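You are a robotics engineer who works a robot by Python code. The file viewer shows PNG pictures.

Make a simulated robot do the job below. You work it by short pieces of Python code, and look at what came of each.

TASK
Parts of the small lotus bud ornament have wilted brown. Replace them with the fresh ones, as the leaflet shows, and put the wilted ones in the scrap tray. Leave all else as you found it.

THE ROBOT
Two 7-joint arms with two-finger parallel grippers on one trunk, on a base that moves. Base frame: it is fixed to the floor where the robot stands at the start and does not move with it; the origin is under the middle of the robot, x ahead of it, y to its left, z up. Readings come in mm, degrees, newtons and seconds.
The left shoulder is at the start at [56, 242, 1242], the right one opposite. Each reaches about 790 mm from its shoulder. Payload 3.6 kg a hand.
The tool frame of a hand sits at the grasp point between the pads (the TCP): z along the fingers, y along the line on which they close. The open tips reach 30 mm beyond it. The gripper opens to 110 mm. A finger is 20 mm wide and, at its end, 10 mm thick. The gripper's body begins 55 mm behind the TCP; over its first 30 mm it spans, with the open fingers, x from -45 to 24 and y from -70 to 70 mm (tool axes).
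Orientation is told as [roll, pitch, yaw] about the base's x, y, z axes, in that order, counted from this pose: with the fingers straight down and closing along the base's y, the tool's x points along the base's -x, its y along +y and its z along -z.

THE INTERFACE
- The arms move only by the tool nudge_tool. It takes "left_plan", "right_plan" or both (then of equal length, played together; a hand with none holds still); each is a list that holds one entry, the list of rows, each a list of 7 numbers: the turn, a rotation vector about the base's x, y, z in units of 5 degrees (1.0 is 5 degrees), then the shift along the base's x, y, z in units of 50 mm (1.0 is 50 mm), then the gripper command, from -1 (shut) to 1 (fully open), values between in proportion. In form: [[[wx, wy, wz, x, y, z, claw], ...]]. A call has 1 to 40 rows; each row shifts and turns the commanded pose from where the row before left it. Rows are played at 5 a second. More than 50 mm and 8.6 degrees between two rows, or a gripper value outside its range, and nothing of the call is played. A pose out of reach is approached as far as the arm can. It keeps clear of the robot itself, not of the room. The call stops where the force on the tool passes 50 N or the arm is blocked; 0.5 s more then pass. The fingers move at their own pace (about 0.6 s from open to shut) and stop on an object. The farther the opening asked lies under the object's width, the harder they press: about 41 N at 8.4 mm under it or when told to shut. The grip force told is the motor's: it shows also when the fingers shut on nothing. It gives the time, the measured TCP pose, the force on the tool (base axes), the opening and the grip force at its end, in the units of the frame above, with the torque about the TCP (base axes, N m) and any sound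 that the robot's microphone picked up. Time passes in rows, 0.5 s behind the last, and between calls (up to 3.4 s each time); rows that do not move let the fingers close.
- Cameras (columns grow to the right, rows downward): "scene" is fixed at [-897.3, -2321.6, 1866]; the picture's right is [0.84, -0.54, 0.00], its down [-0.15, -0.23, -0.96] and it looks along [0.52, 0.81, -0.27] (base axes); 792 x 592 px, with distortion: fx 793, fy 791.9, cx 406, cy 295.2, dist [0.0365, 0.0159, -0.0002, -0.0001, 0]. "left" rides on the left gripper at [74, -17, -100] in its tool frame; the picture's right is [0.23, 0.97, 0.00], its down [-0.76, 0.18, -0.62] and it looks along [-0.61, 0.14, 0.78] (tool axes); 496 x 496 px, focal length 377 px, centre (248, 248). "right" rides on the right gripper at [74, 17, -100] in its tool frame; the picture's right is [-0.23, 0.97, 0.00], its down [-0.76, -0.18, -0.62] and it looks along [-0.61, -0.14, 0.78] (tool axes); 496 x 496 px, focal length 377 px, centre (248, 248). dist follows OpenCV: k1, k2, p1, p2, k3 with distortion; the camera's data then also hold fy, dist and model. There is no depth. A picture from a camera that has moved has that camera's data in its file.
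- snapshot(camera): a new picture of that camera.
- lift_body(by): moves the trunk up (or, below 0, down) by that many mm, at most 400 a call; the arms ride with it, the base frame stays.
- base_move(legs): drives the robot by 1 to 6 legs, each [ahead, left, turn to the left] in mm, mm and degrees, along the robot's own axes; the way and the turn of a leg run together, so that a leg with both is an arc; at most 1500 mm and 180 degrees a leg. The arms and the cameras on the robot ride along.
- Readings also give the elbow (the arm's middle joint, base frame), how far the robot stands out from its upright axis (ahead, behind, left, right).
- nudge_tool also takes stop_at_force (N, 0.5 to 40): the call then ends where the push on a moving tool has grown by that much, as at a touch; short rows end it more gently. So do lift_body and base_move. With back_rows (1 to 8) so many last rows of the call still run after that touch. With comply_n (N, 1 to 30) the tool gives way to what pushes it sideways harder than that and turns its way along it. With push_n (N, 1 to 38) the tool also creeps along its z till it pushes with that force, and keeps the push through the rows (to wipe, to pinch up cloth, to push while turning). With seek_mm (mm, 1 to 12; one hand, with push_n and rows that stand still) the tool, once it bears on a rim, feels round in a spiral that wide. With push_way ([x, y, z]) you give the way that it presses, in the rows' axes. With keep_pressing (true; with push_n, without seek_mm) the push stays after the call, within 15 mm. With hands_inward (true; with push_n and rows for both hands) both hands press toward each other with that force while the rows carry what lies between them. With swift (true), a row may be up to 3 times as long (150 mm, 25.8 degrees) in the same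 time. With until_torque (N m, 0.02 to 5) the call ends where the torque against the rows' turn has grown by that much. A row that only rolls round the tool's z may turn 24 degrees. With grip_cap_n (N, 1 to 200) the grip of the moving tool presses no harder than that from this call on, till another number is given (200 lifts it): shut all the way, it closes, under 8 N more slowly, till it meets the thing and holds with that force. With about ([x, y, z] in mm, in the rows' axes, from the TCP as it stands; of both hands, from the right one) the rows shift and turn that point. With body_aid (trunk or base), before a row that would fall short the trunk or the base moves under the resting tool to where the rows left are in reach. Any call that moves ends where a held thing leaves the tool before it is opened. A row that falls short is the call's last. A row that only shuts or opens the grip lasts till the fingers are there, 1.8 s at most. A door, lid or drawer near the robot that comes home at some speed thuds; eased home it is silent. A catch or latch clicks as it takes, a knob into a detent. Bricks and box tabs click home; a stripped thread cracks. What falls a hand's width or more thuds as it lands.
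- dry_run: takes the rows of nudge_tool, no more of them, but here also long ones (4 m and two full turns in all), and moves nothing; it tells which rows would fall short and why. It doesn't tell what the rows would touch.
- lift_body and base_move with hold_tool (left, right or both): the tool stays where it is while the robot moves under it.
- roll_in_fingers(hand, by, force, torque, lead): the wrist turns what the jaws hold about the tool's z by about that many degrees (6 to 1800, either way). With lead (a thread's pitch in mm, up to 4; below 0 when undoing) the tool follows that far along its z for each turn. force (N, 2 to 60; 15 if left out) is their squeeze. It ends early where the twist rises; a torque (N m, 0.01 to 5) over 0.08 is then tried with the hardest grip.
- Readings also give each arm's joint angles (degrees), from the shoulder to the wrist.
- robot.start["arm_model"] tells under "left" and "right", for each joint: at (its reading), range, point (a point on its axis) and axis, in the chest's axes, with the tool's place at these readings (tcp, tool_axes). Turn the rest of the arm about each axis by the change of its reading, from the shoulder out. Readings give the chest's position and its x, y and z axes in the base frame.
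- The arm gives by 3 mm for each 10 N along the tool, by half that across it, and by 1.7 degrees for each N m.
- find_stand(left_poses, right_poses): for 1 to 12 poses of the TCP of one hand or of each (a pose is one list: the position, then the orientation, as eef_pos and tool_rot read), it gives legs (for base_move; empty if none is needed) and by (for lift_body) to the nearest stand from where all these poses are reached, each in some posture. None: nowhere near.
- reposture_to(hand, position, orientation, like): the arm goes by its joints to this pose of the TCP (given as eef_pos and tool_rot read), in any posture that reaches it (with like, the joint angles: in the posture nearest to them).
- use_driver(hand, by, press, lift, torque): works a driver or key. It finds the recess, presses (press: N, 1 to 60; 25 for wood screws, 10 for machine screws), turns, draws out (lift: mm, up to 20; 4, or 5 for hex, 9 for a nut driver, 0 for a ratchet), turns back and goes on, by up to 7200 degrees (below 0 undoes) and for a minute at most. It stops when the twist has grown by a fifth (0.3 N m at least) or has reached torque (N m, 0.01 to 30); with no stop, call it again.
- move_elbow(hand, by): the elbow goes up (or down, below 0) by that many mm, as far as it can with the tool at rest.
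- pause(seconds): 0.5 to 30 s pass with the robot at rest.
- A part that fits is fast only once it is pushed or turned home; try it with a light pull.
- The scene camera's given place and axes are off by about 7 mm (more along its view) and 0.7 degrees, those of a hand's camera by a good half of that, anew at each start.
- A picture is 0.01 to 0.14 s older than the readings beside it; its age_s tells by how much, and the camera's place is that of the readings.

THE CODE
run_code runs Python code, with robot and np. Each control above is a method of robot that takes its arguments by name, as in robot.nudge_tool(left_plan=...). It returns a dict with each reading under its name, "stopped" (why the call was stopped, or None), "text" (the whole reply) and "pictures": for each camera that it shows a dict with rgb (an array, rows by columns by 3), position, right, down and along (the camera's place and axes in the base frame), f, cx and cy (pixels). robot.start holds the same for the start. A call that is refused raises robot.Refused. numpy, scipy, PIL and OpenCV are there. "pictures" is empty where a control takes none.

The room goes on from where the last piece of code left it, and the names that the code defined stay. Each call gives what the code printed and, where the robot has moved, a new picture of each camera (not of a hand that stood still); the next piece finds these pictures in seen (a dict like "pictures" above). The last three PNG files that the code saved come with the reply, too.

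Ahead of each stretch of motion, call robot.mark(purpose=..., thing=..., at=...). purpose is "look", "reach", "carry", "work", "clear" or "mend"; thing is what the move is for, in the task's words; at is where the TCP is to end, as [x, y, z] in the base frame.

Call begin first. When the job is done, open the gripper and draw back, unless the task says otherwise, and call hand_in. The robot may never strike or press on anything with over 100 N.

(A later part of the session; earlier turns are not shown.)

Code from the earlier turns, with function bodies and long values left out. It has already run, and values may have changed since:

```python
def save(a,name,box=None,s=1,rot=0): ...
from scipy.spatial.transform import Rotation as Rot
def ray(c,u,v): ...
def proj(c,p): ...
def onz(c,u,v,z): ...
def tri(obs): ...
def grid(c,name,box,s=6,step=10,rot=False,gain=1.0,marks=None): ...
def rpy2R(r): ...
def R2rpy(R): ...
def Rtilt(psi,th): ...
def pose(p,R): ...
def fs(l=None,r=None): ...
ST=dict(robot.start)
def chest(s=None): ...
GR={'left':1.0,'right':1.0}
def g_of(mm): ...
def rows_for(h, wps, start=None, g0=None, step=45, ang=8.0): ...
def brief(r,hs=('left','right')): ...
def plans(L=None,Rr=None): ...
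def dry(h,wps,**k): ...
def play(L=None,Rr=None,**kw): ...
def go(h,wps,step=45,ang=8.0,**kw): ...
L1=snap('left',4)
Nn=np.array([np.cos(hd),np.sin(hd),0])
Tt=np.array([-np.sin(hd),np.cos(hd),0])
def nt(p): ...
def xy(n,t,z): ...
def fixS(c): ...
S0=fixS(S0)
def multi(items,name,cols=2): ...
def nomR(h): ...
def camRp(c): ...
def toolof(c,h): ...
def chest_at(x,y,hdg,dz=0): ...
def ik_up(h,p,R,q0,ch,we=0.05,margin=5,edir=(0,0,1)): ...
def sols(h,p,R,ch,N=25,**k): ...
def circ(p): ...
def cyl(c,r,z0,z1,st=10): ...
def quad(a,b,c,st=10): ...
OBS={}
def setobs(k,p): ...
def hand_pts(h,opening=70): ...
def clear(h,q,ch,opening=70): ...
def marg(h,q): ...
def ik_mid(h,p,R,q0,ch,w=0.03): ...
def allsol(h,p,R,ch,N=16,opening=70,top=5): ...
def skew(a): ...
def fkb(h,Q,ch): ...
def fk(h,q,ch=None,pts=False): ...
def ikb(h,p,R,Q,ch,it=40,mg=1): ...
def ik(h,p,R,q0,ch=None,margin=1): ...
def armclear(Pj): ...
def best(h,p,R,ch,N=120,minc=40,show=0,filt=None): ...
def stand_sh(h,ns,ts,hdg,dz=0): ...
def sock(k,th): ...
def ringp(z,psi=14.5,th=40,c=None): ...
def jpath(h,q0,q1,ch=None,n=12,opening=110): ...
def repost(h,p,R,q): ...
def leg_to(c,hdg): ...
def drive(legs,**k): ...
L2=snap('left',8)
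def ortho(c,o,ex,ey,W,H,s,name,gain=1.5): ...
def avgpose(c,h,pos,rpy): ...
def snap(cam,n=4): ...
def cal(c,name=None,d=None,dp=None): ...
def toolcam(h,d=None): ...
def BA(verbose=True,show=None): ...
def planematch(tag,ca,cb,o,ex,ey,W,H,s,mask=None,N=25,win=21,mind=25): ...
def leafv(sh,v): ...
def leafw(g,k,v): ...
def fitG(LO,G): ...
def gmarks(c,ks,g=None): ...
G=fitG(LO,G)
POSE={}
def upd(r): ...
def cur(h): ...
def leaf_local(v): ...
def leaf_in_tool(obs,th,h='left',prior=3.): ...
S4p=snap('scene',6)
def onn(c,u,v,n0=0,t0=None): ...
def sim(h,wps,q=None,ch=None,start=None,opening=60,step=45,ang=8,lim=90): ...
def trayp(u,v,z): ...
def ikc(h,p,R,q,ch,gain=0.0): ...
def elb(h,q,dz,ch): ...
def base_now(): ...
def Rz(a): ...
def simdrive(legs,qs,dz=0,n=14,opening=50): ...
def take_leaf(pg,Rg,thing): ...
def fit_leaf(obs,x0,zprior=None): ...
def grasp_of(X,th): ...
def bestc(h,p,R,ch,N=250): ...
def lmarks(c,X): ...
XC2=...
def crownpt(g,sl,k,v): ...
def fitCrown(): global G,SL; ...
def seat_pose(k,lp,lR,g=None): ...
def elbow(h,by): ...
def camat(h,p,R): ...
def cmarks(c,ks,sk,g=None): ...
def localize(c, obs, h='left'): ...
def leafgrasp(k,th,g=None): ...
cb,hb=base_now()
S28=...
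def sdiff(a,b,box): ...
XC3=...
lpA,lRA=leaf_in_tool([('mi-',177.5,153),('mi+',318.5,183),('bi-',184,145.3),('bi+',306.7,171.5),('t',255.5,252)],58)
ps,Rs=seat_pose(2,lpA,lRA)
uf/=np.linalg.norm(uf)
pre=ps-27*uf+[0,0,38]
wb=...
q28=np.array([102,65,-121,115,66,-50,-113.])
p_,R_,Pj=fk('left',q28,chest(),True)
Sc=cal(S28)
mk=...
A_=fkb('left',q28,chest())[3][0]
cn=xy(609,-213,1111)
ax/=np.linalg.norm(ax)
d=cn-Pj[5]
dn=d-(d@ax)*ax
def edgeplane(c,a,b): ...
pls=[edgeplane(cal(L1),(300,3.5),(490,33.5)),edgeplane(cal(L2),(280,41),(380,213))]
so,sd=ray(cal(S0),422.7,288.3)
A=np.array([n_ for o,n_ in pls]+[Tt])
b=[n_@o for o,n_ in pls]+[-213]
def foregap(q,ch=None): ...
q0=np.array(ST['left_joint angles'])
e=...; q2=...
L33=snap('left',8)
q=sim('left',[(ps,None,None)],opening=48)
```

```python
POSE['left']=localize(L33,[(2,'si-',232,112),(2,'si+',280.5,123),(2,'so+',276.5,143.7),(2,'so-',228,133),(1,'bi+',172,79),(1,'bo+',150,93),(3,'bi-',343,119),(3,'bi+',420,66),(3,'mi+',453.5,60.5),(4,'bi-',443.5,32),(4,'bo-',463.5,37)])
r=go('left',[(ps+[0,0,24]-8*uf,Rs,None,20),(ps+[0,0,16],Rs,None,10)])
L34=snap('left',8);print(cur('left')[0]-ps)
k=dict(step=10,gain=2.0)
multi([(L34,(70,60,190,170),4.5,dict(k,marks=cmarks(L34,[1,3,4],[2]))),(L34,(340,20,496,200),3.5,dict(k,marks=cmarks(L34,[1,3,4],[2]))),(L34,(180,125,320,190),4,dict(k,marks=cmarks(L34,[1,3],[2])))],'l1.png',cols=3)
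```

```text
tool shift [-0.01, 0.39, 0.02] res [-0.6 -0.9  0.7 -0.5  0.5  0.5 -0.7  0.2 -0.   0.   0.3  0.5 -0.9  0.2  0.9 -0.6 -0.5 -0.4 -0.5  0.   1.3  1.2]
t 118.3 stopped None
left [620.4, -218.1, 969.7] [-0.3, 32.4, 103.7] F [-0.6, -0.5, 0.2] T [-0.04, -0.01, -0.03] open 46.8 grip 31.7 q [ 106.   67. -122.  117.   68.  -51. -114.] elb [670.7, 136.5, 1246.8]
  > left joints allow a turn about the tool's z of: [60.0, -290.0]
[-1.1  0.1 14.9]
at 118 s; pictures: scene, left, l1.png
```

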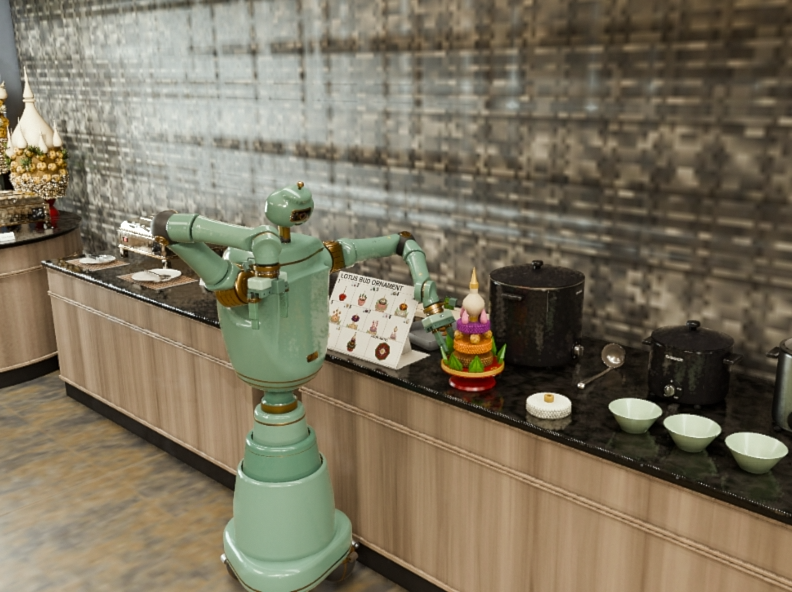

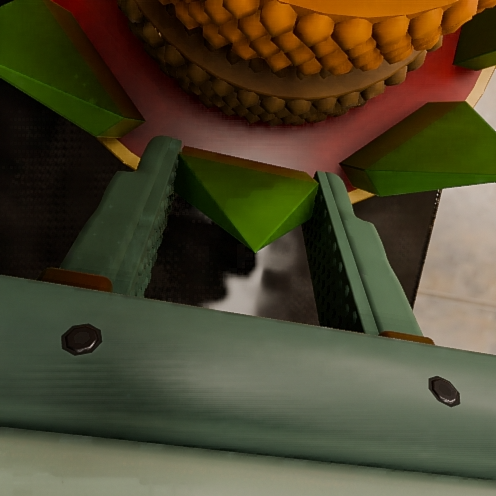

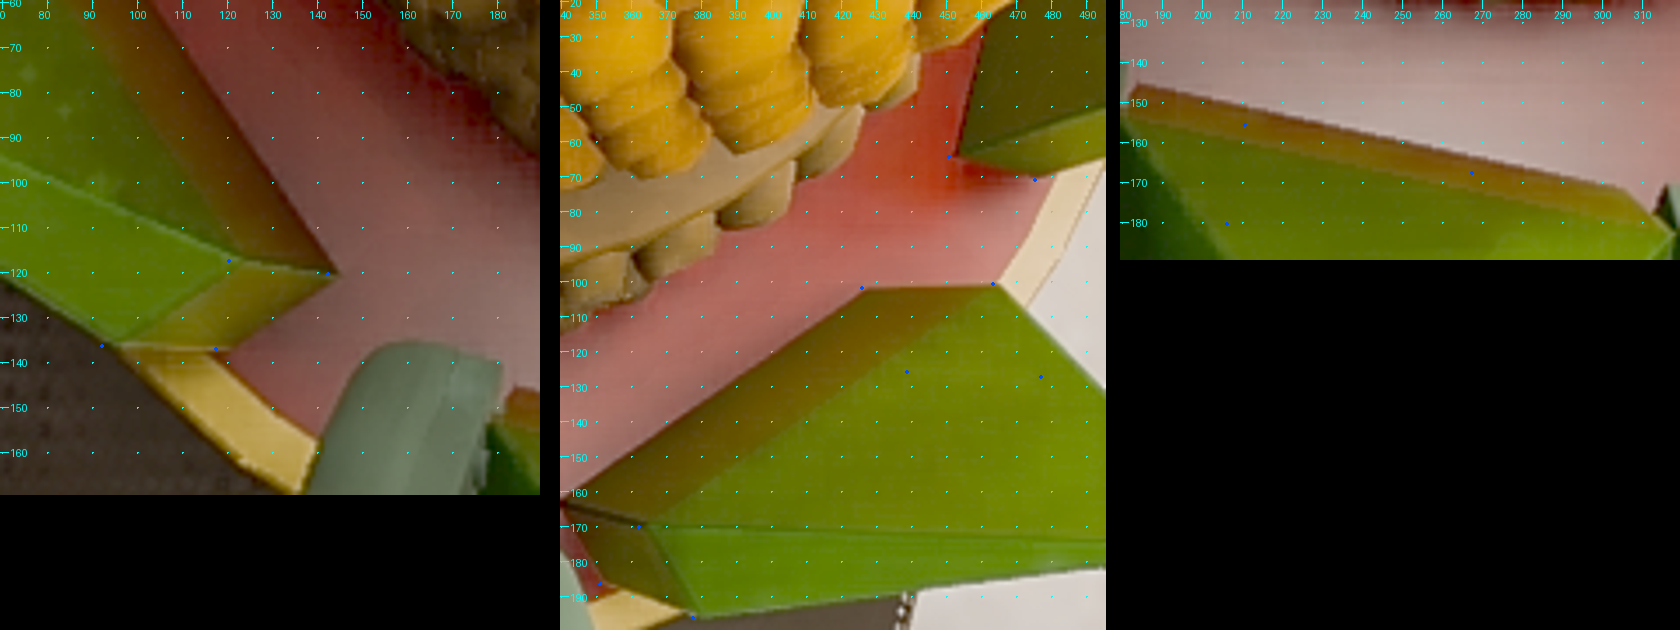

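```python
POSE['left']=localize(L34,[(1,'bi+',145,120.3),(1,'bo+',120.3,137),(1,'mi+',123.5,117.5),(1,'mo+',95.5,136),(3,'bi+',426.5,101.5),(3,'mi+',465.5,100.3),(3,'mi-',364.5,169.5),(3,'mo-',380.5,196),(4,'bi-',453,63.7)])
p,R=cur('left');e=(p+R@(lpA+lRA@[-5.5,0,-32]))-(ps+Rs@(lpA+lRA@[-5.5,0,-32]));print(e)
robot.mark(purpose='carry',thing='fresh leaf into the left slot',at=[float(a) for a in ps])
r=go('left',[(p-[e[0],e[1],1],None,None),(p-e-[0,0,0.5],None,None,3)],stop_at_force=5)
L35=snap('left',8);S35=snap('scene',4);print(cur('left')[0]-ps,foregap(np.array(ST['left_joint angles'])),sdiff(S4p,S35,(335,300,400,360)))
multi([(L35,(50,30,190,170),4.5,dict(k,marks=cmarks(L35,[1,2,3,4],[]))),(L35,(300,10,496,200),3.5,dict(k,marks=cmarks(L35,[1,2,3,4],[])))],'l1.png',cols=2)
```

```text
tool shift [0.87, 0.55, 0.11] res [ 0.   0.   0.  -0.1  0.  -0.2 -0.2  0.2  1.3  0.  -0.  -0.1  0.2  0.2 -0.4 -0.3 -0.3  0.3]
[-0.6  1.2 15.1]
t 120.2 stopped stopped in row 6 (left hand): the force on the tool changed by as much as was asked; the commanded pose now lies on the row's line, as far along as the tool got
left [620.9, -218.9, 956.9] [-0.5, 32.7, 103.8] F [2.5, -0.5, 1.5] T [-0.04, -0.08, 0.04] open 46.8 grip 31.5 q [ 104.   66. -122.  116.   65.  -50. -112.] elb [670.2, 132.1, 1237.8]
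  > left joints allow a turn about the tool's z of: [70.0, -290.0]
  > stopped in row 6 (left hand): the force on the tool changed by as much as was asked; the commanded pose now lies on the row's line, as far along as the tool got
[-0.6 -0.7  2.1] 16.693831775597317 [0.06, 0.0]
at 120 s; pictures: scene, left, l1.png
```

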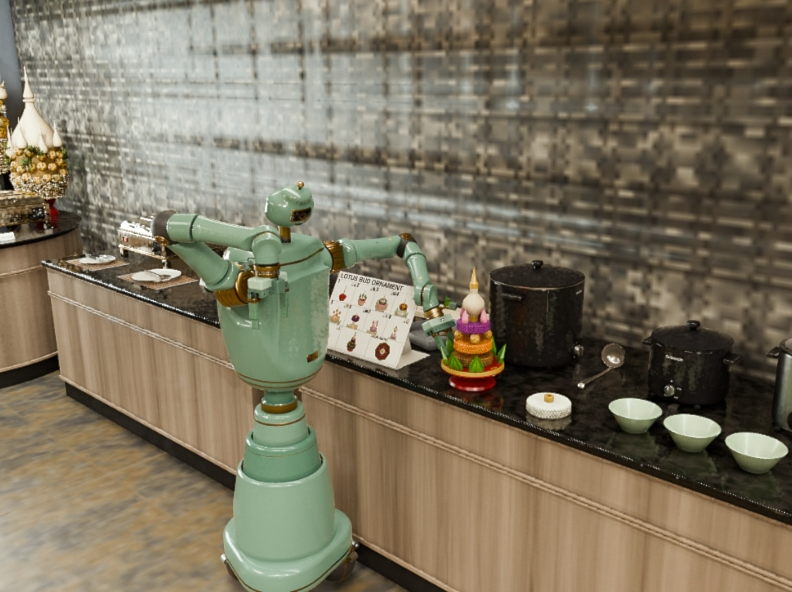

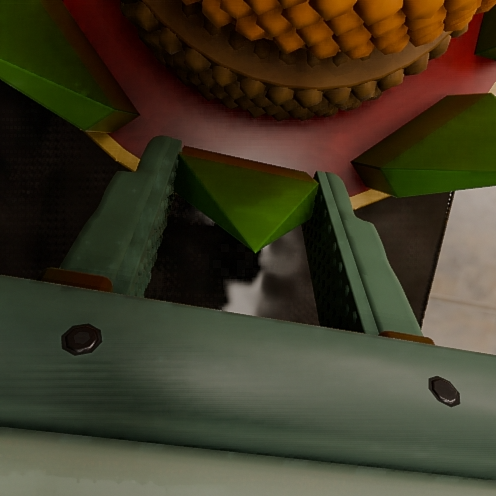

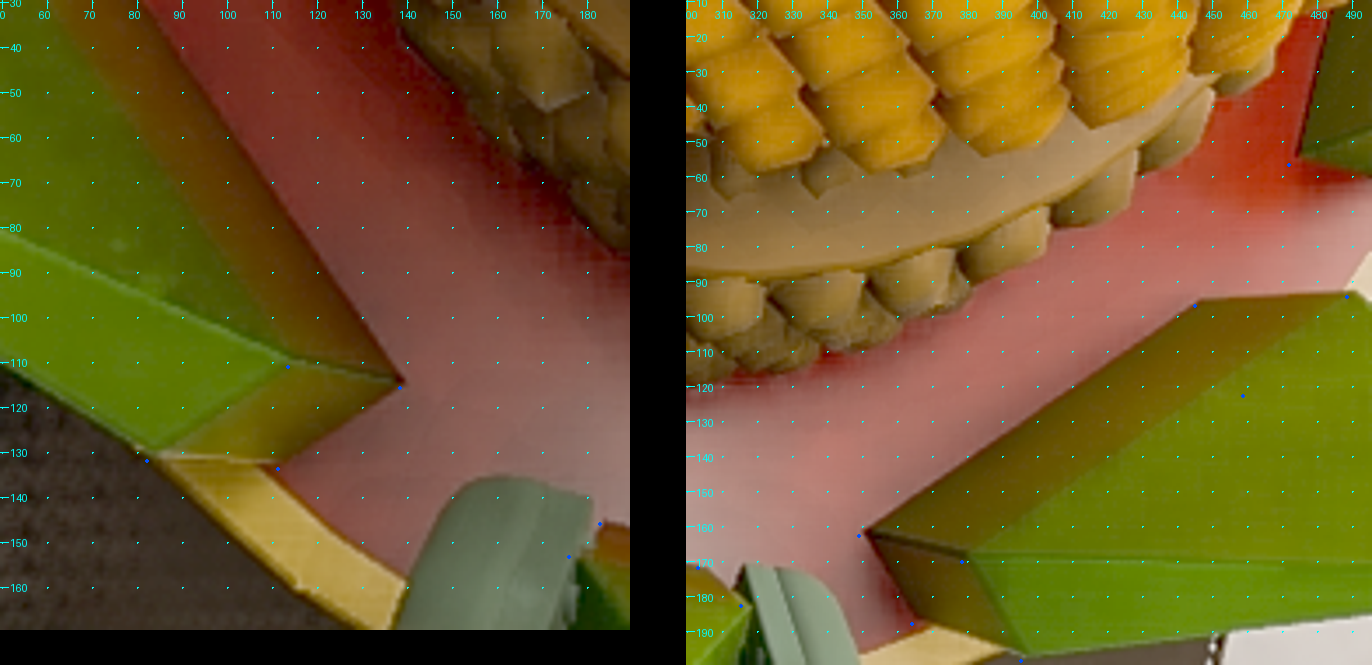

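```python
p,R=cur('left')
r=go('left',[(p+[0.4,0,0],None,None),(p+[0.4,0,-3.5],None,None,1.2)],stop_at_force=5)
L36=snap('left',8)
multi([(L36,(50,30,190,170),4.5,dict(k,marks=cmarks(L36,[1,2,3,4],[]))),(L36,(300,10,496,200),3.5,dict(k,marks=cmarks(L36,[1,2,3,4],[])))],'l1.png',cols=2)
print(cur('left')[0]-ps)
```

```text
t 121.8 stopped stopped in row 4 (left hand): the force on the tool changed by as much as was asked; the commanded pose now lies on the row's line, as far along as the tool got
left [620.9, -218.5, 956.8] [-0.2, 33.2, 103.8] F [1.3, -2.8, 1.0] T [-0.12, -0.04, 0.04] open 46.8 grip 31.4 q [ 103.   66. -122.  116.   64.  -49. -112.] elb [668.7, 131.6, 1237.5]
  > left joints allow a turn about the tool's z of: [70.0, -290.0]
  > stopped in row 4 (left hand): the force on the tool changed by as much as was asked; the commanded pose now lies on the row's line, as far along as the tool got
[-0.6 -0.3  2. ]
at 122 s; pictures: scene, l1.png
```

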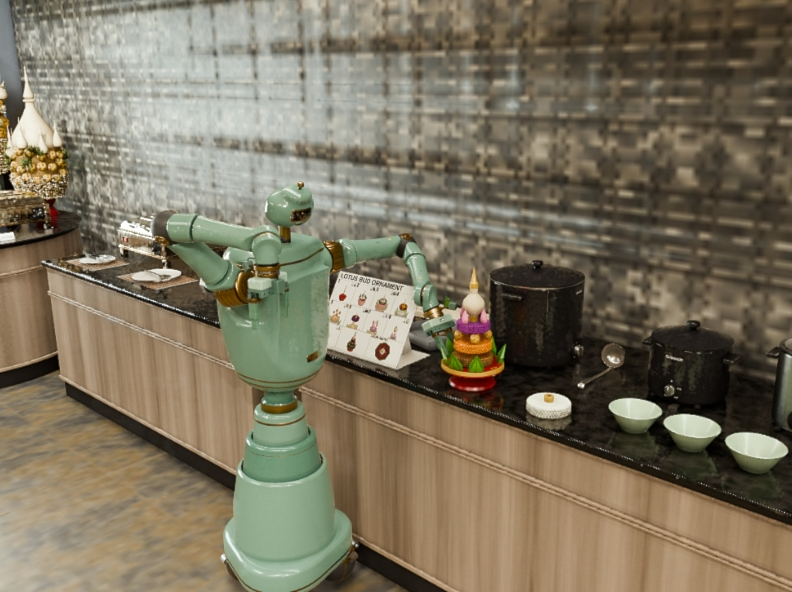

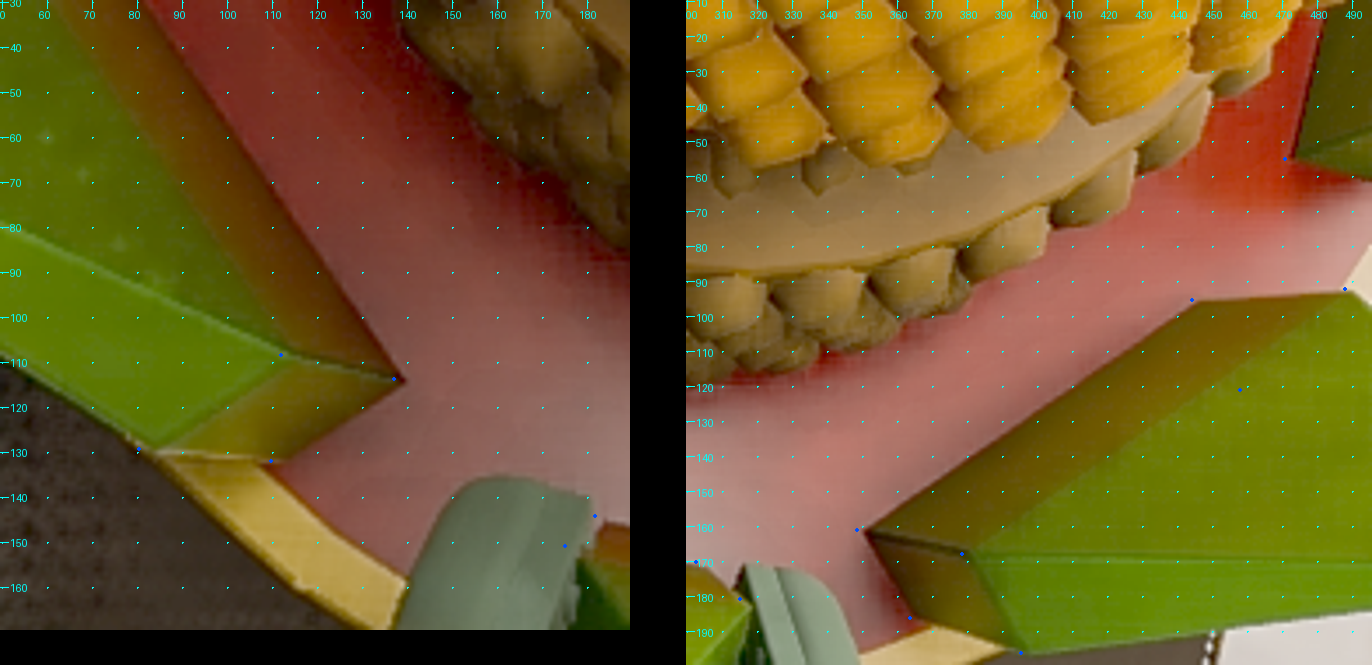

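```python
p,R=localize(L36,[(1,'bi+',139.5,114),(1,'bo+',112.3,132.3),(1,'mi+',115.3,109.3),(1,'mo+',84.5,130.3),(3,'bi+',445,95.5),(3,'mi+',490,92.5),(3,'bi-',350.3,161),(3,'mi-',380.5,167.7),(3,'mo-',397,196.5),(4,'bi-',472.5,54.5)])
print((p+R@lpA)-(ps+Rs@lpA))
robot.mark(purpose='clear',thing='fresh leaf in the left slot',at=[float(a) for a in ps-55*Rs[:,2]])
p,R=cur('left')
r=play([[0,0,0,0,0,0.02,g_of(60)]]+rows_for('left',[(p+[0,0,6],None,None)],g0=g_of(60)))
L37=snap('left',8)
k=dict(step=10,gain=2.0)
multi([(L37,(70,80,200,200),5.2,dict(k,marks=cmarks(L37,[1,2,3,4],[]))),(L37,(240,80,496,260),3.3,dict(k,marks=cmarks(L37,[1,2,3,4],[])))],'l1.png',cols=2)
```

```text
tool shift [0.86, 0.32, 0.3] res [ 0.2  0.4  0.3  0.1 -0.1 -0.2 -0.8 -0.4  0.7 -0.1 -0.3 -0.2  0.   0.1 -0.1  0.2  0.2 -0.2 -0.2  0.7]
[-0.3  0.7  2. ]
t 122.5 stopped None
left [620.6, -216.3, 965.4] [-0.2, 32.5, 103.9] F [0.5, 0.5, 0.6] T [0.03, -0.03, 0.05] open 60.0 grip 0.0 q [ 105.   67. -122.  116.   67.  -51. -113.] elb [668.3, 135.4, 1243.3]
  > left joints allow a turn about the tool's z of: [70.0, -290.0]
at 123 s; pictures: scene, left, l1.png
```

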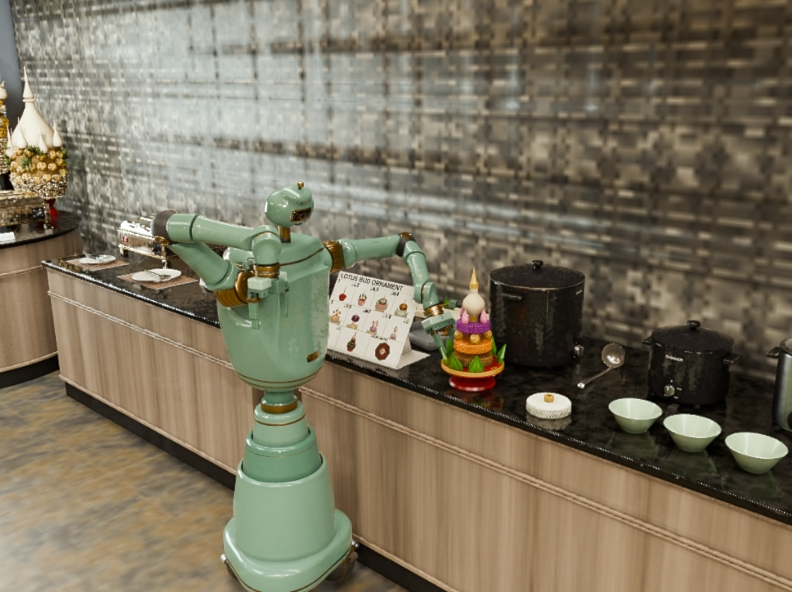

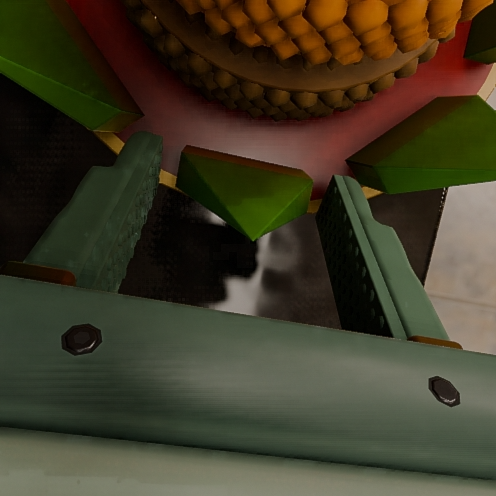

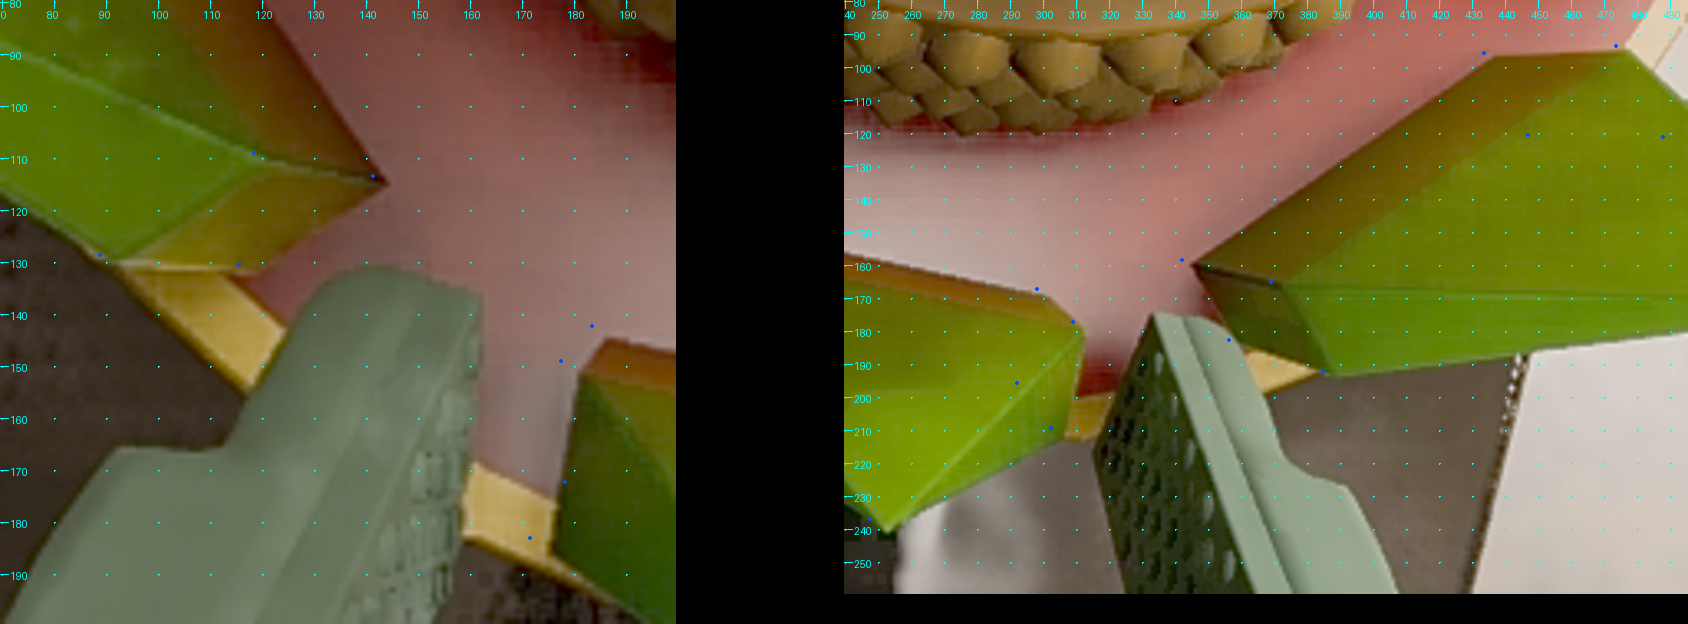

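```python
p,R=localize(L37,[(1,'bi+',144.3,115),(1,'bo+',118.5,132),(1,'mi+',121.5,110.3),(1,'mo+',92.5,130),(3,'bi+',436.5,96.7),(3,'mi+',478,94.3),(3,'bi-',345,159.5),(3,'mi-',372,165.7),(3,'mo-',387.5,193.5)])
a_,b_=leaf_in_tool([('mi-',181,151),('mi+',312.3,179),('bi-',186,144.3),('bi+',301,169),('t',252.7,240.5),('mo-',175.5,185.5),('mo+',306,211.5)],58)
print('leaf vs seat',(p+R@a_)-(ps+Rs@lpA),np.degrees(Rot.from_matrix(R@b_@Rz(G[3]+90).T).as_rotvec()))
```

```text
tool shift [1.2, 0.04, -0.31] res [-0.1 -0.3  0.  -0.2  0.2  0.1 -0.3  0.1  0.1 -0.1 -1.2  0.2 -0.2 -0.1  0.3  0.6  0.6 -0.2]
leaf in tool [0.61, 0.27, 26.54, 0.02, -0.42, 0.33] res [-0.1, 0.3, 0.2, 0.2, 0.5, -0.1, -0.1, -0.2, 0.1, -0.1, -0.5, -0.1, -0.1, -0.1]
leaf vs seat [-0.2  0.2  0. ] [-0.  -0.2  0.1]
at 123 s; pictures: none, as the robot has not moved
```

```python
p,R=cur('left')
XC4=np.r_[XC3[:2]/2+XC2[:2]/2,892.5,199.5]
robot.mark(purpose='clear',thing='fresh leaf in the left slot',at=[float(a) for a in xy(560,-335,1120)])
r=go('left',[(p-50*R[:,2],None,None),(xy(560,-335,1120),Rtilt(-55,58),None)])
q0=np.array(ST['left_joint angles'])
for th in(35,40):
  pC,RC=grasp_of(XC4,th)
  wc=[(xy(680,-325,1160),Rtilt(-25,55),None),(xy(830,-235,1120),Rtilt(-5,52),None),(xy(940,-60,1030),Rtilt(10,44),None),(pC-55*RC[:,2]+[0,0,10],RC,None)]
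  for e in(-50,-65):
    q=elb('left',q0,e,chest());print(th,e,np.round(q));q=sim('left',wc+[(pC-25*RC[:,2],None,None,12),(pC,None,None,8)],q=q)
```

```text
t 124.0 stopped None
left [631.8, -161.0, 1117.8] [-0.3, 32.3, 124.9] F [-0.3, 0.1, -0.5] T [-0.01, 0.05, 0.0] open 60.0 grip 0.0 q [ 125.   77. -113.  130.   96.  -88.  -91.] elb [662.9, 197.9, 1269.0]
  > left joints allow a turn about the tool's z of: [80.0, -260.0]
35 -50 [  82.   77.  -65.  130.   98. -101.  -90.]
[ 680. -325. 1160.] 4 r q [  87.   80.  -65.  117.  101. -115.  -73.] err 0.0 dq 4 E [ 694.    9. 1236.] {'stack': (75, 'hand'), 'leaflet': (50, 'hand')}
[ 830. -235. 1120.] 4 r q [ 80.  96. -69. 106.  86. -95. -82.] err 0.0 dq 5 E [ 688.   95. 1248.] {'leaflet': (85, 'upper'), 'pot': (76, 'hand')}
[ 940.  -60. 1030.] 6 r q [ 75. 114. -92.  99.  60. -59. -80.] err 0.0 dq 7 E [ 655.  179. 1270.] {}
[1037.   47.  947.] 4 r q [  79.  103. -121.   67.   34.  -33.  -59.] err 0.0 dq 10 E [ 676.  137. 1235.] {'leaflet': (83, 'upper'), 'counter': (79, 'hand')}
[1061.   48.  920.] 4 r q [  77.   92. -134.   52.   32.  -21.  -48.] err 0.0 dq 4 E [ 688.   88. 1214.] {'leaflet': (67, 'upper'), 'counter': (53, 'hand')}
[1082.   49.  906.] 4 r q [  63.   81. -140.   36.   30.   -8.  -32.] err 0.0 dq 5 E [ 689.   45. 1181.] {'leaflet': (41, 'upper'), 'counter': (38, 'hand')}
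35 -65 [  71.   75.  -53.  130.   99. -105.  -89.]
[ 680. -325. 1160.] 4 r q [  77.   79.  -53.  117.  101. -119.  -72.] err 0.0 dq 4 E [ 693.    5. 1225.] {'stack': (75, 'hand'), 'leaflet': (50, 'hand')}
[ 830. -235. 1120.] 4 r q [ 67.  97. -58. 106.  87. -94. -81.] err 0.0 dq 7 E [ 687.   95. 1256.] {'leaflet': (80, 'upper'), 'pot': (76, 'hand')}
[ 940.  -60. 1030.] 6 r q [ 63. 114. -86.  99.  60. -54. -77.] err 0.0 dq 8 E [ 657.  168. 1292.] {}
[1037.   47.  947.] 4 r q [  67.  101. -113.   67.   33.  -31.  -53.] err 0.0 dq 10 E [ 679.  127. 1244.] {'leaflet': (89, 'upper'), 'counter': (79, 'hand')}
[1061.   48.  920.] 4 r q [  64.   92. -122.   52.   31.  -21.  -46.] err 0.0 dq 4 E [ 689.   86. 1215.] {'leaflet': (67, 'upper'), 'counter': (53, 'hand')}
[1082.   49.  906.] 4 r q [  57.   82. -129.   36.   36.   -9.  -43.] err 0.0 dq 5 E [ 689.   51. 1180.] {'leaflet': (41, 'upper'), 'counter': (38, 'hand')}
40 -50 [  82.   77.  -65.  130.   98. -101.  -90.]
[ 680. -325. 1160.] 4 r q [  87.   80.  -65.  117.  101. -115.  -73.] err 0.0 dq 4 E [ 694.    9. 1236.] {'stack': (75, 'hand'), 'leaflet': (50, 'hand')}
[ 830. -235. 1120.] 4 r q [ 80.  96. -69. 106.  86. -95. -82.] err 0.0 dq 5 E [ 688.   95. 1248.] {'leaflet': (85, 'upper'), 'pot': (76, 'hand')}
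[ 940.  -60. 1030.] 6 r q [ 75. 114. -92.  99.  60. -59. -80.] err 0.0 dq 7 E [ 655.  179. 1270.] {}
[1041.   47.  952.] 4 r q [  75.  102. -115.   64.   52.  -29.  -77.] err 0.0 dq 11 E [ 677.  133. 1240.] {'leaflet': (86, 'upper'), 'counter': (84, 'hand')}
[1064.   48.  923.] 4 r q [  70.   92. -125.   49.   58.  -17.  -78.] err 0.0 dq 4 E [ 689.   86. 1215.] {'leaflet': (68, 'upper'), 'counter': (55, 'hand')}
[1083.   49.  907.] 4 r q [  53.   81. -124.   31.  114.   -8. -123.] err 0.0 dq 26 E [ 688.   49. 1176.] {'leaflet': (38, 'upper'), 'counter': (38, 'hand')}
40 -65 [  71.   75.  -53.  130.   99. -105.  -89.]
[ 680. -325. 1160.] 4 r q [  77.   79.  -53.  117.  101. -119.  -72.] err 0.0 dq 4 E [ 693.    5. 1225.] {'stack': (75, 'hand'), 'leaflet': (50, 'hand')}
[ 830. -235. 1120.] 4 r q [ 67.  97. -58. 106.  87. -94. -81.] err 0.0 dq 7 E [ 687.   95. 1256.] {'leaflet': (80, 'upper'), 'pot': (76, 'hand')}
[ 940.  -60. 1030.] 6 r q [ 63. 114. -86.  99.  60. -54. -77.] err 0.0 dq 8 E [ 657.  168. 1292.] {}
[1041.   47.  952.] 4 r q [  62.  101. -107.   64.   51.  -27.  -72.] err 0.0 dq 11 E [ 680.  124. 1248.] {'counter': (84, 'hand')}
[1064.   48.  923.] 4 r q [  58.   92. -114.   49.   58.  -16.  -77.] err 0.0 dq 4 E [ 689.   85. 1216.] {'leaflet': (69, 'upper'), 'counter': (55, 'hand')}
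[1083.   49.  907.] 4 r q [  48.   82. -115.   31.  108.   -9. -120.] err 0.0 dq 23 E [ 688.   53. 1175.] {'leaflet': (37, 'upper'), 'counter': (38, 'hand')}
at 124 s; pictures: scene, left
```

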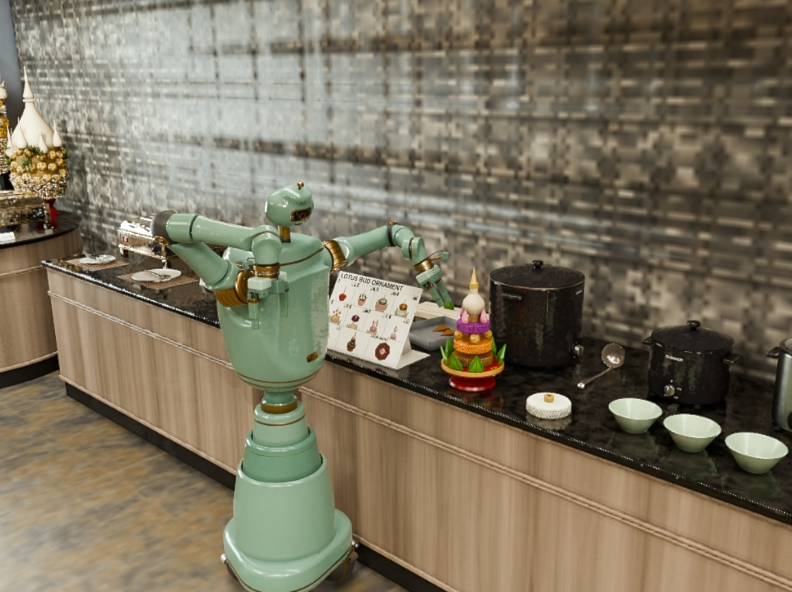

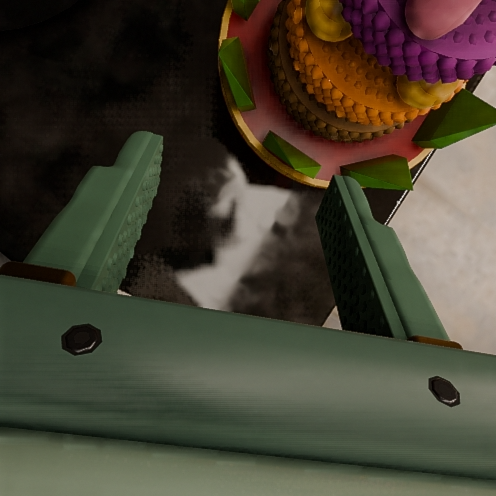

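```python
pC,RC=grasp_of(XC4,36)
robot.mark(purpose='reach',thing='last fresh leaf',at=[float(a) for a in pC])
elbow('left',-42)
wc=[(xy(680,-325,1160),Rtilt(-25,55),None),(xy(830,-235,1120),Rtilt(-5,52),None),(xy(940,-60,1030),Rtilt(10,44),None),(pC-50*RC[:,2]+[0,0,8],RC,None)]
assert 75<ST['left_joint angles'][0]<100
r=go('left',wc);L38=snap('left',8)
q=sim('left',[(pC-25*RC[:,2],None,None,12),(pC,None,None,8)])
grid(L38,'l1.png',(150,70,350,190),7,step=10,gain=1.9,marks=lmarks(L38,XC4))
```

```text
t 125.4 stopped None
left [631.8, -162.2, 1117.2] [-0.4, 32.3, 124.9] F [0.3, 0.1, -0.6] T [-0.02, -0.01, -0.04] open 60.0 grip 0.1 q [ 99.  78. -83. 130.  98. -97. -90.] elb [665.2, 193.0, 1245.4]
t 129.7 stopped None
left [986.6, 339.7, 948.9] [0.8, 54.0, -159.9] F [0.1, -0.2, -0.2] T [-0.03, -0.02, -0.01] open 60.0 grip 0.0 q [  96.  104. -129.   65.   40.  -33.  -72.] elb [601.9, 329.4, 1219.8]
  > left joints allow a turn about the tool's z of: [120.0, -300.0]
[1062.   48.  921.] 3 r q [  92.   93. -146.   52.   36.  -20.  -55.] err 0.0 dq 10 E [ 687.   92. 1212.] {'leaflet': (65, 'upper'), 'counter': (53, 'hand')}
[1082.   49.  906.] 4 r q [  66.   80. -145.   35.   31.   -6.  -32.] err 0.0 dq 7 E [ 689.   42. 1180.] {'leaflet': (41, 'upper'), 'counter': (38, 'hand')}
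at 130 s; pictures: scene, left, l1.png
```

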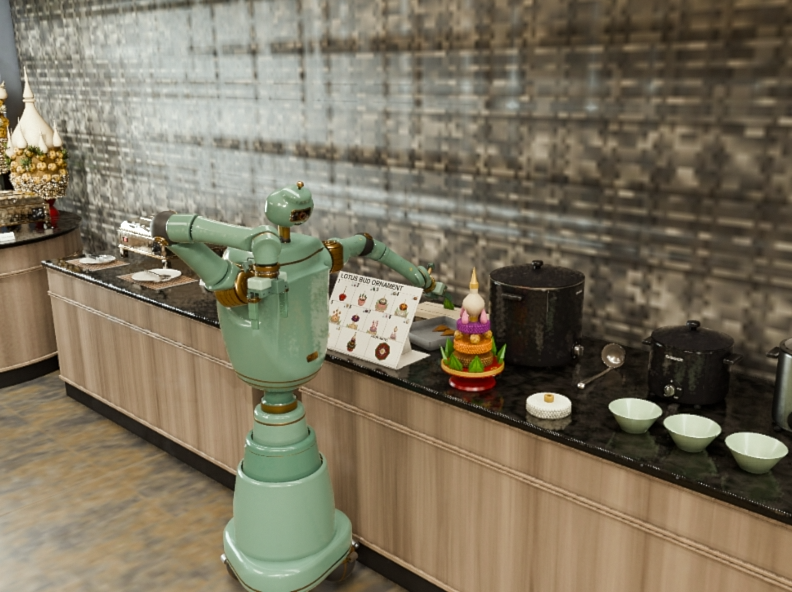

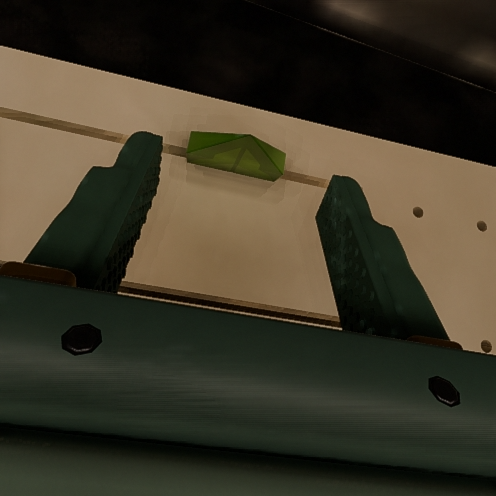

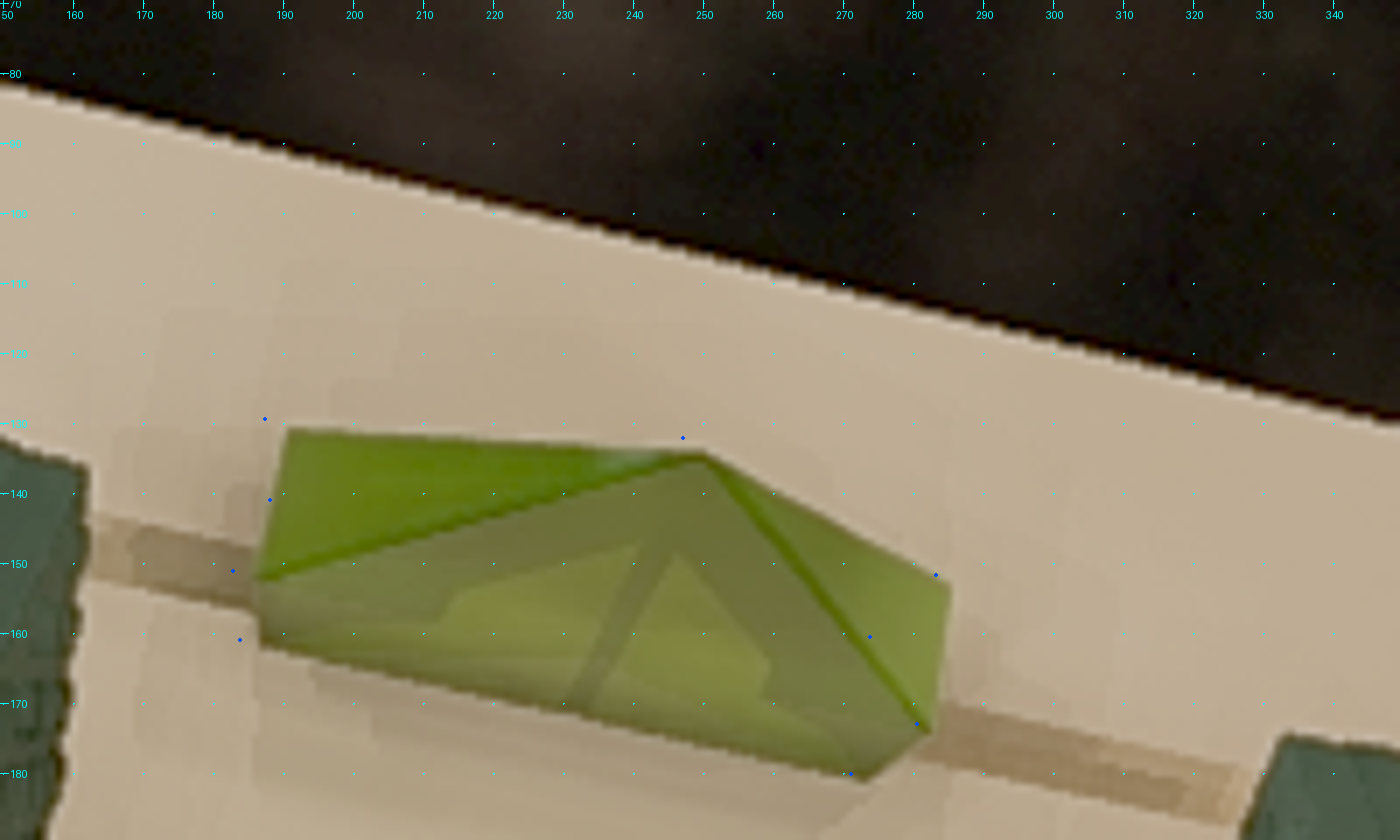

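```python
XC5=fit_leaf([(L38,'mi-',190.5,130.7),(L38,'mo-',186,152.3),(L38,'mi+',285.3,153),(L38,'mo+',282.5,174.3),(L38,'t',250.3,134),(L38,'bo+',273,181.2),(L38,'bo-',186.5,162)],XC4)
pC,RC=grasp_of(XC5,36);pC=pC+[0,0,1.5]
r=go('left',[(pC-25*RC[:,2],RC,None,14),(pC,RC,None,9)],stop_at_force=5)
print(cur('left')[0]-pC,clear('left',ST['left_joint angles'],chest(),60)['leaflet'])
L39=snap('left',8)
grid(L39,'l1.png',(150,130,350,240),7,step=10,gain=2.0,marks=lmarks(L39,XC5))
```

```text
[1040.4  358.8  891.1  199.3] [1099.5   48.6  891.1] [-0.   0.  -0.1  0.  -0.   0.   0.  -0.1 -0.1  0.   0.1 -0.   0.2 -0.1]
t 132.7 stopped None
left [1023.1, 353.9, 900.8] [-0.4, 54.1, -160.9] F [0.4, 0.3, 0.3] T [-0.02, 0.01, -0.01] open 60.0 grip 0.1 q [  63.   79. -145.   34.   30.   -5.  -29.] elb [646.4, 230.4, 1173.7]
  > left joints allow a turn about the tool's z of: [150.0, -250.0]
[-1.1  0.8 -5.2] (36.07503635993016, 'upper')
at 133 s; pictures: scene, left, l1.png
```

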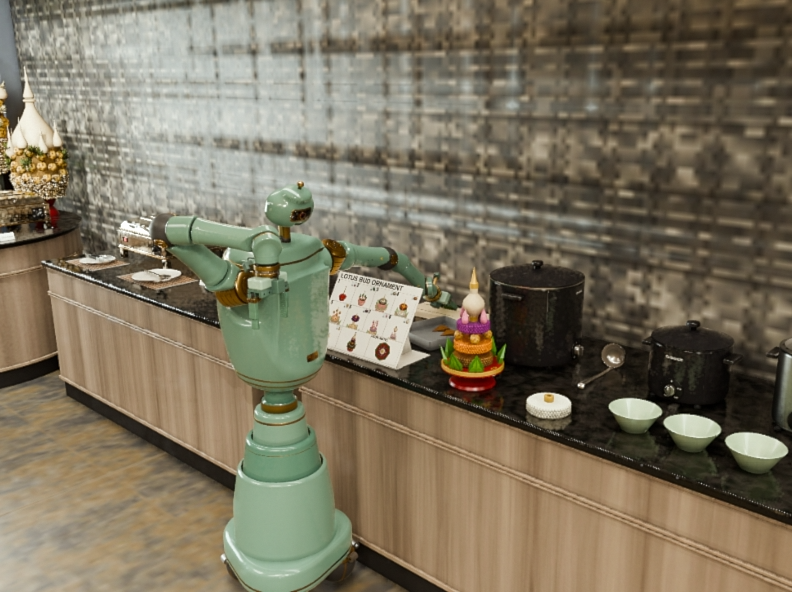

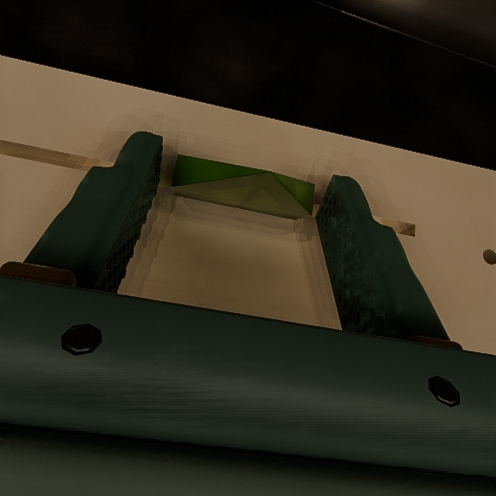

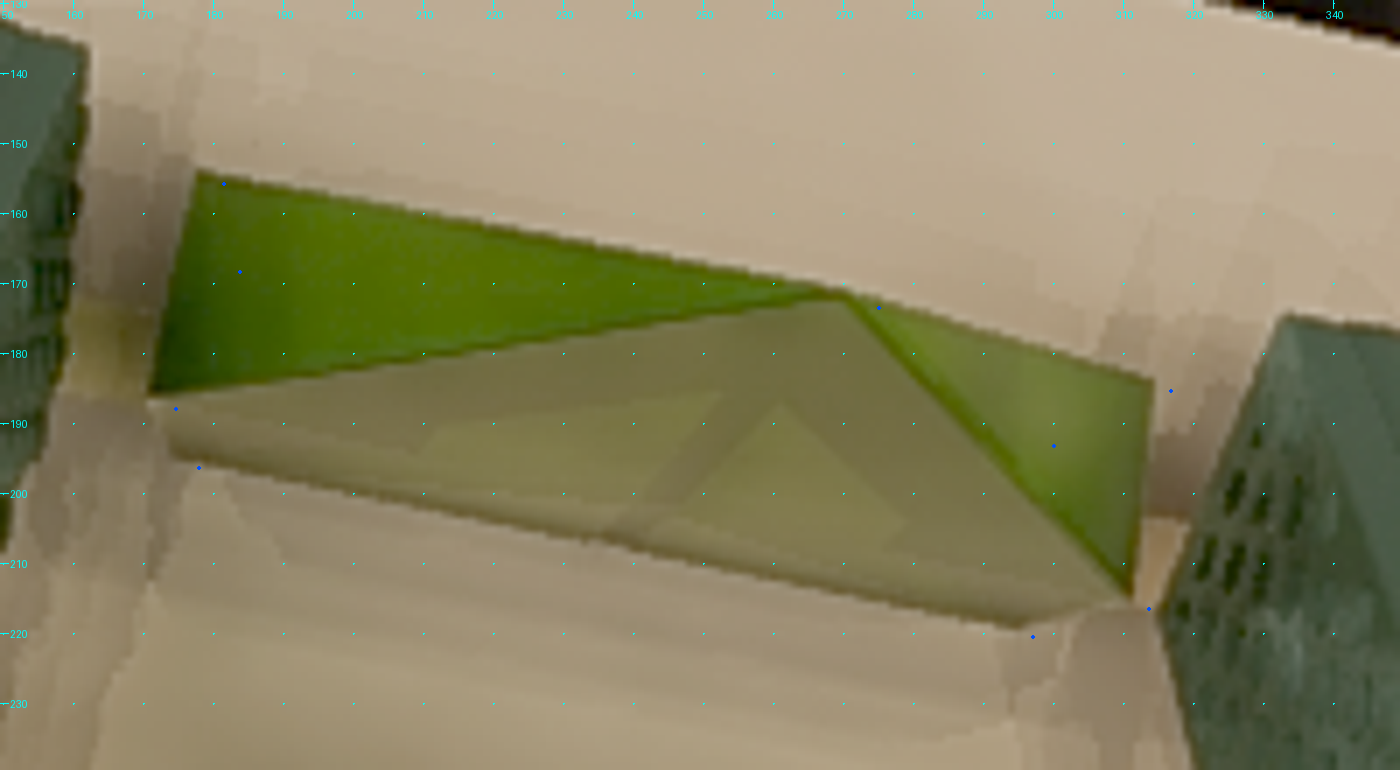

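```python
a_,b_=leaf_in_tool([('mi-',177.5,153.5),('mo-',170.5,186),('mi+',314.5,183.7),('mo+',311.5,215),('t',270,171),('bo+',295,219.3),('bo-',174,195)],36)
p,R=cur('left');d=R@(a_-np.array([-1,0.3,21.3]));print(d)
r=play(rows_for('left',[(p+d,None,None)])+[[0.]*6+[GR['left']],[0.]*6+[-1.]],grip_cap_n=32)
assert 44<ST['left_opening']<50
robot.mark(purpose='carry',thing='last fresh leaf',at=[float(a) for a in leafgrasp(6,36)[0]])
p,R=cur('left')
r=go('left',[(p+[0,0,20],None,None,10),(p+[0,0,60]-30*Nn,None,None)])
L40=snap('left',8)
grid(L40,'l1.png',(160,130,340,240),7,step=10,gain=2.2)
```

```text
leaf in tool [3.65, -0.37, 19.13, 0.25, -0.01, -0.23] res [-0.1, 0.2, -0.2, 0.1, 0.1, -0.1, -0.1, 0.2, 0.1, -0.1, -0.1, -0.0, 0.4, -0.2]
[0.7 0.9 5. ]
t 134.1 stopped None
left [1022.8, 354.1, 905.4] [-0.4, 54.1, -161.4] F [-0.4, 0.6, 0.4] T [-0.02, -0.03, 0.0] open 46.9 grip 31.7 q [  64.   80. -144.   34.   29.   -5.  -30.] elb [646.9, 233.8, 1178.2]
  > left joints allow a turn about the tool's z of: [150.0, -250.0]
t 135.4 stopped None
left [994.9, 345.6, 967.3] [-0.4, 53.8, -161.1] F [-0.2, -0.4, 0.0] T [0.01, -0.04, -0.01] open 46.9 grip 31.8 q [  86.  104. -120.   64.   45.  -32.  -77.] elb [605.7, 329.5, 1231.1]
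  > left joints allow a turn about the tool's z of: [110.0, -300.0]
at 135 s; pictures: scene, left, l1.png
```

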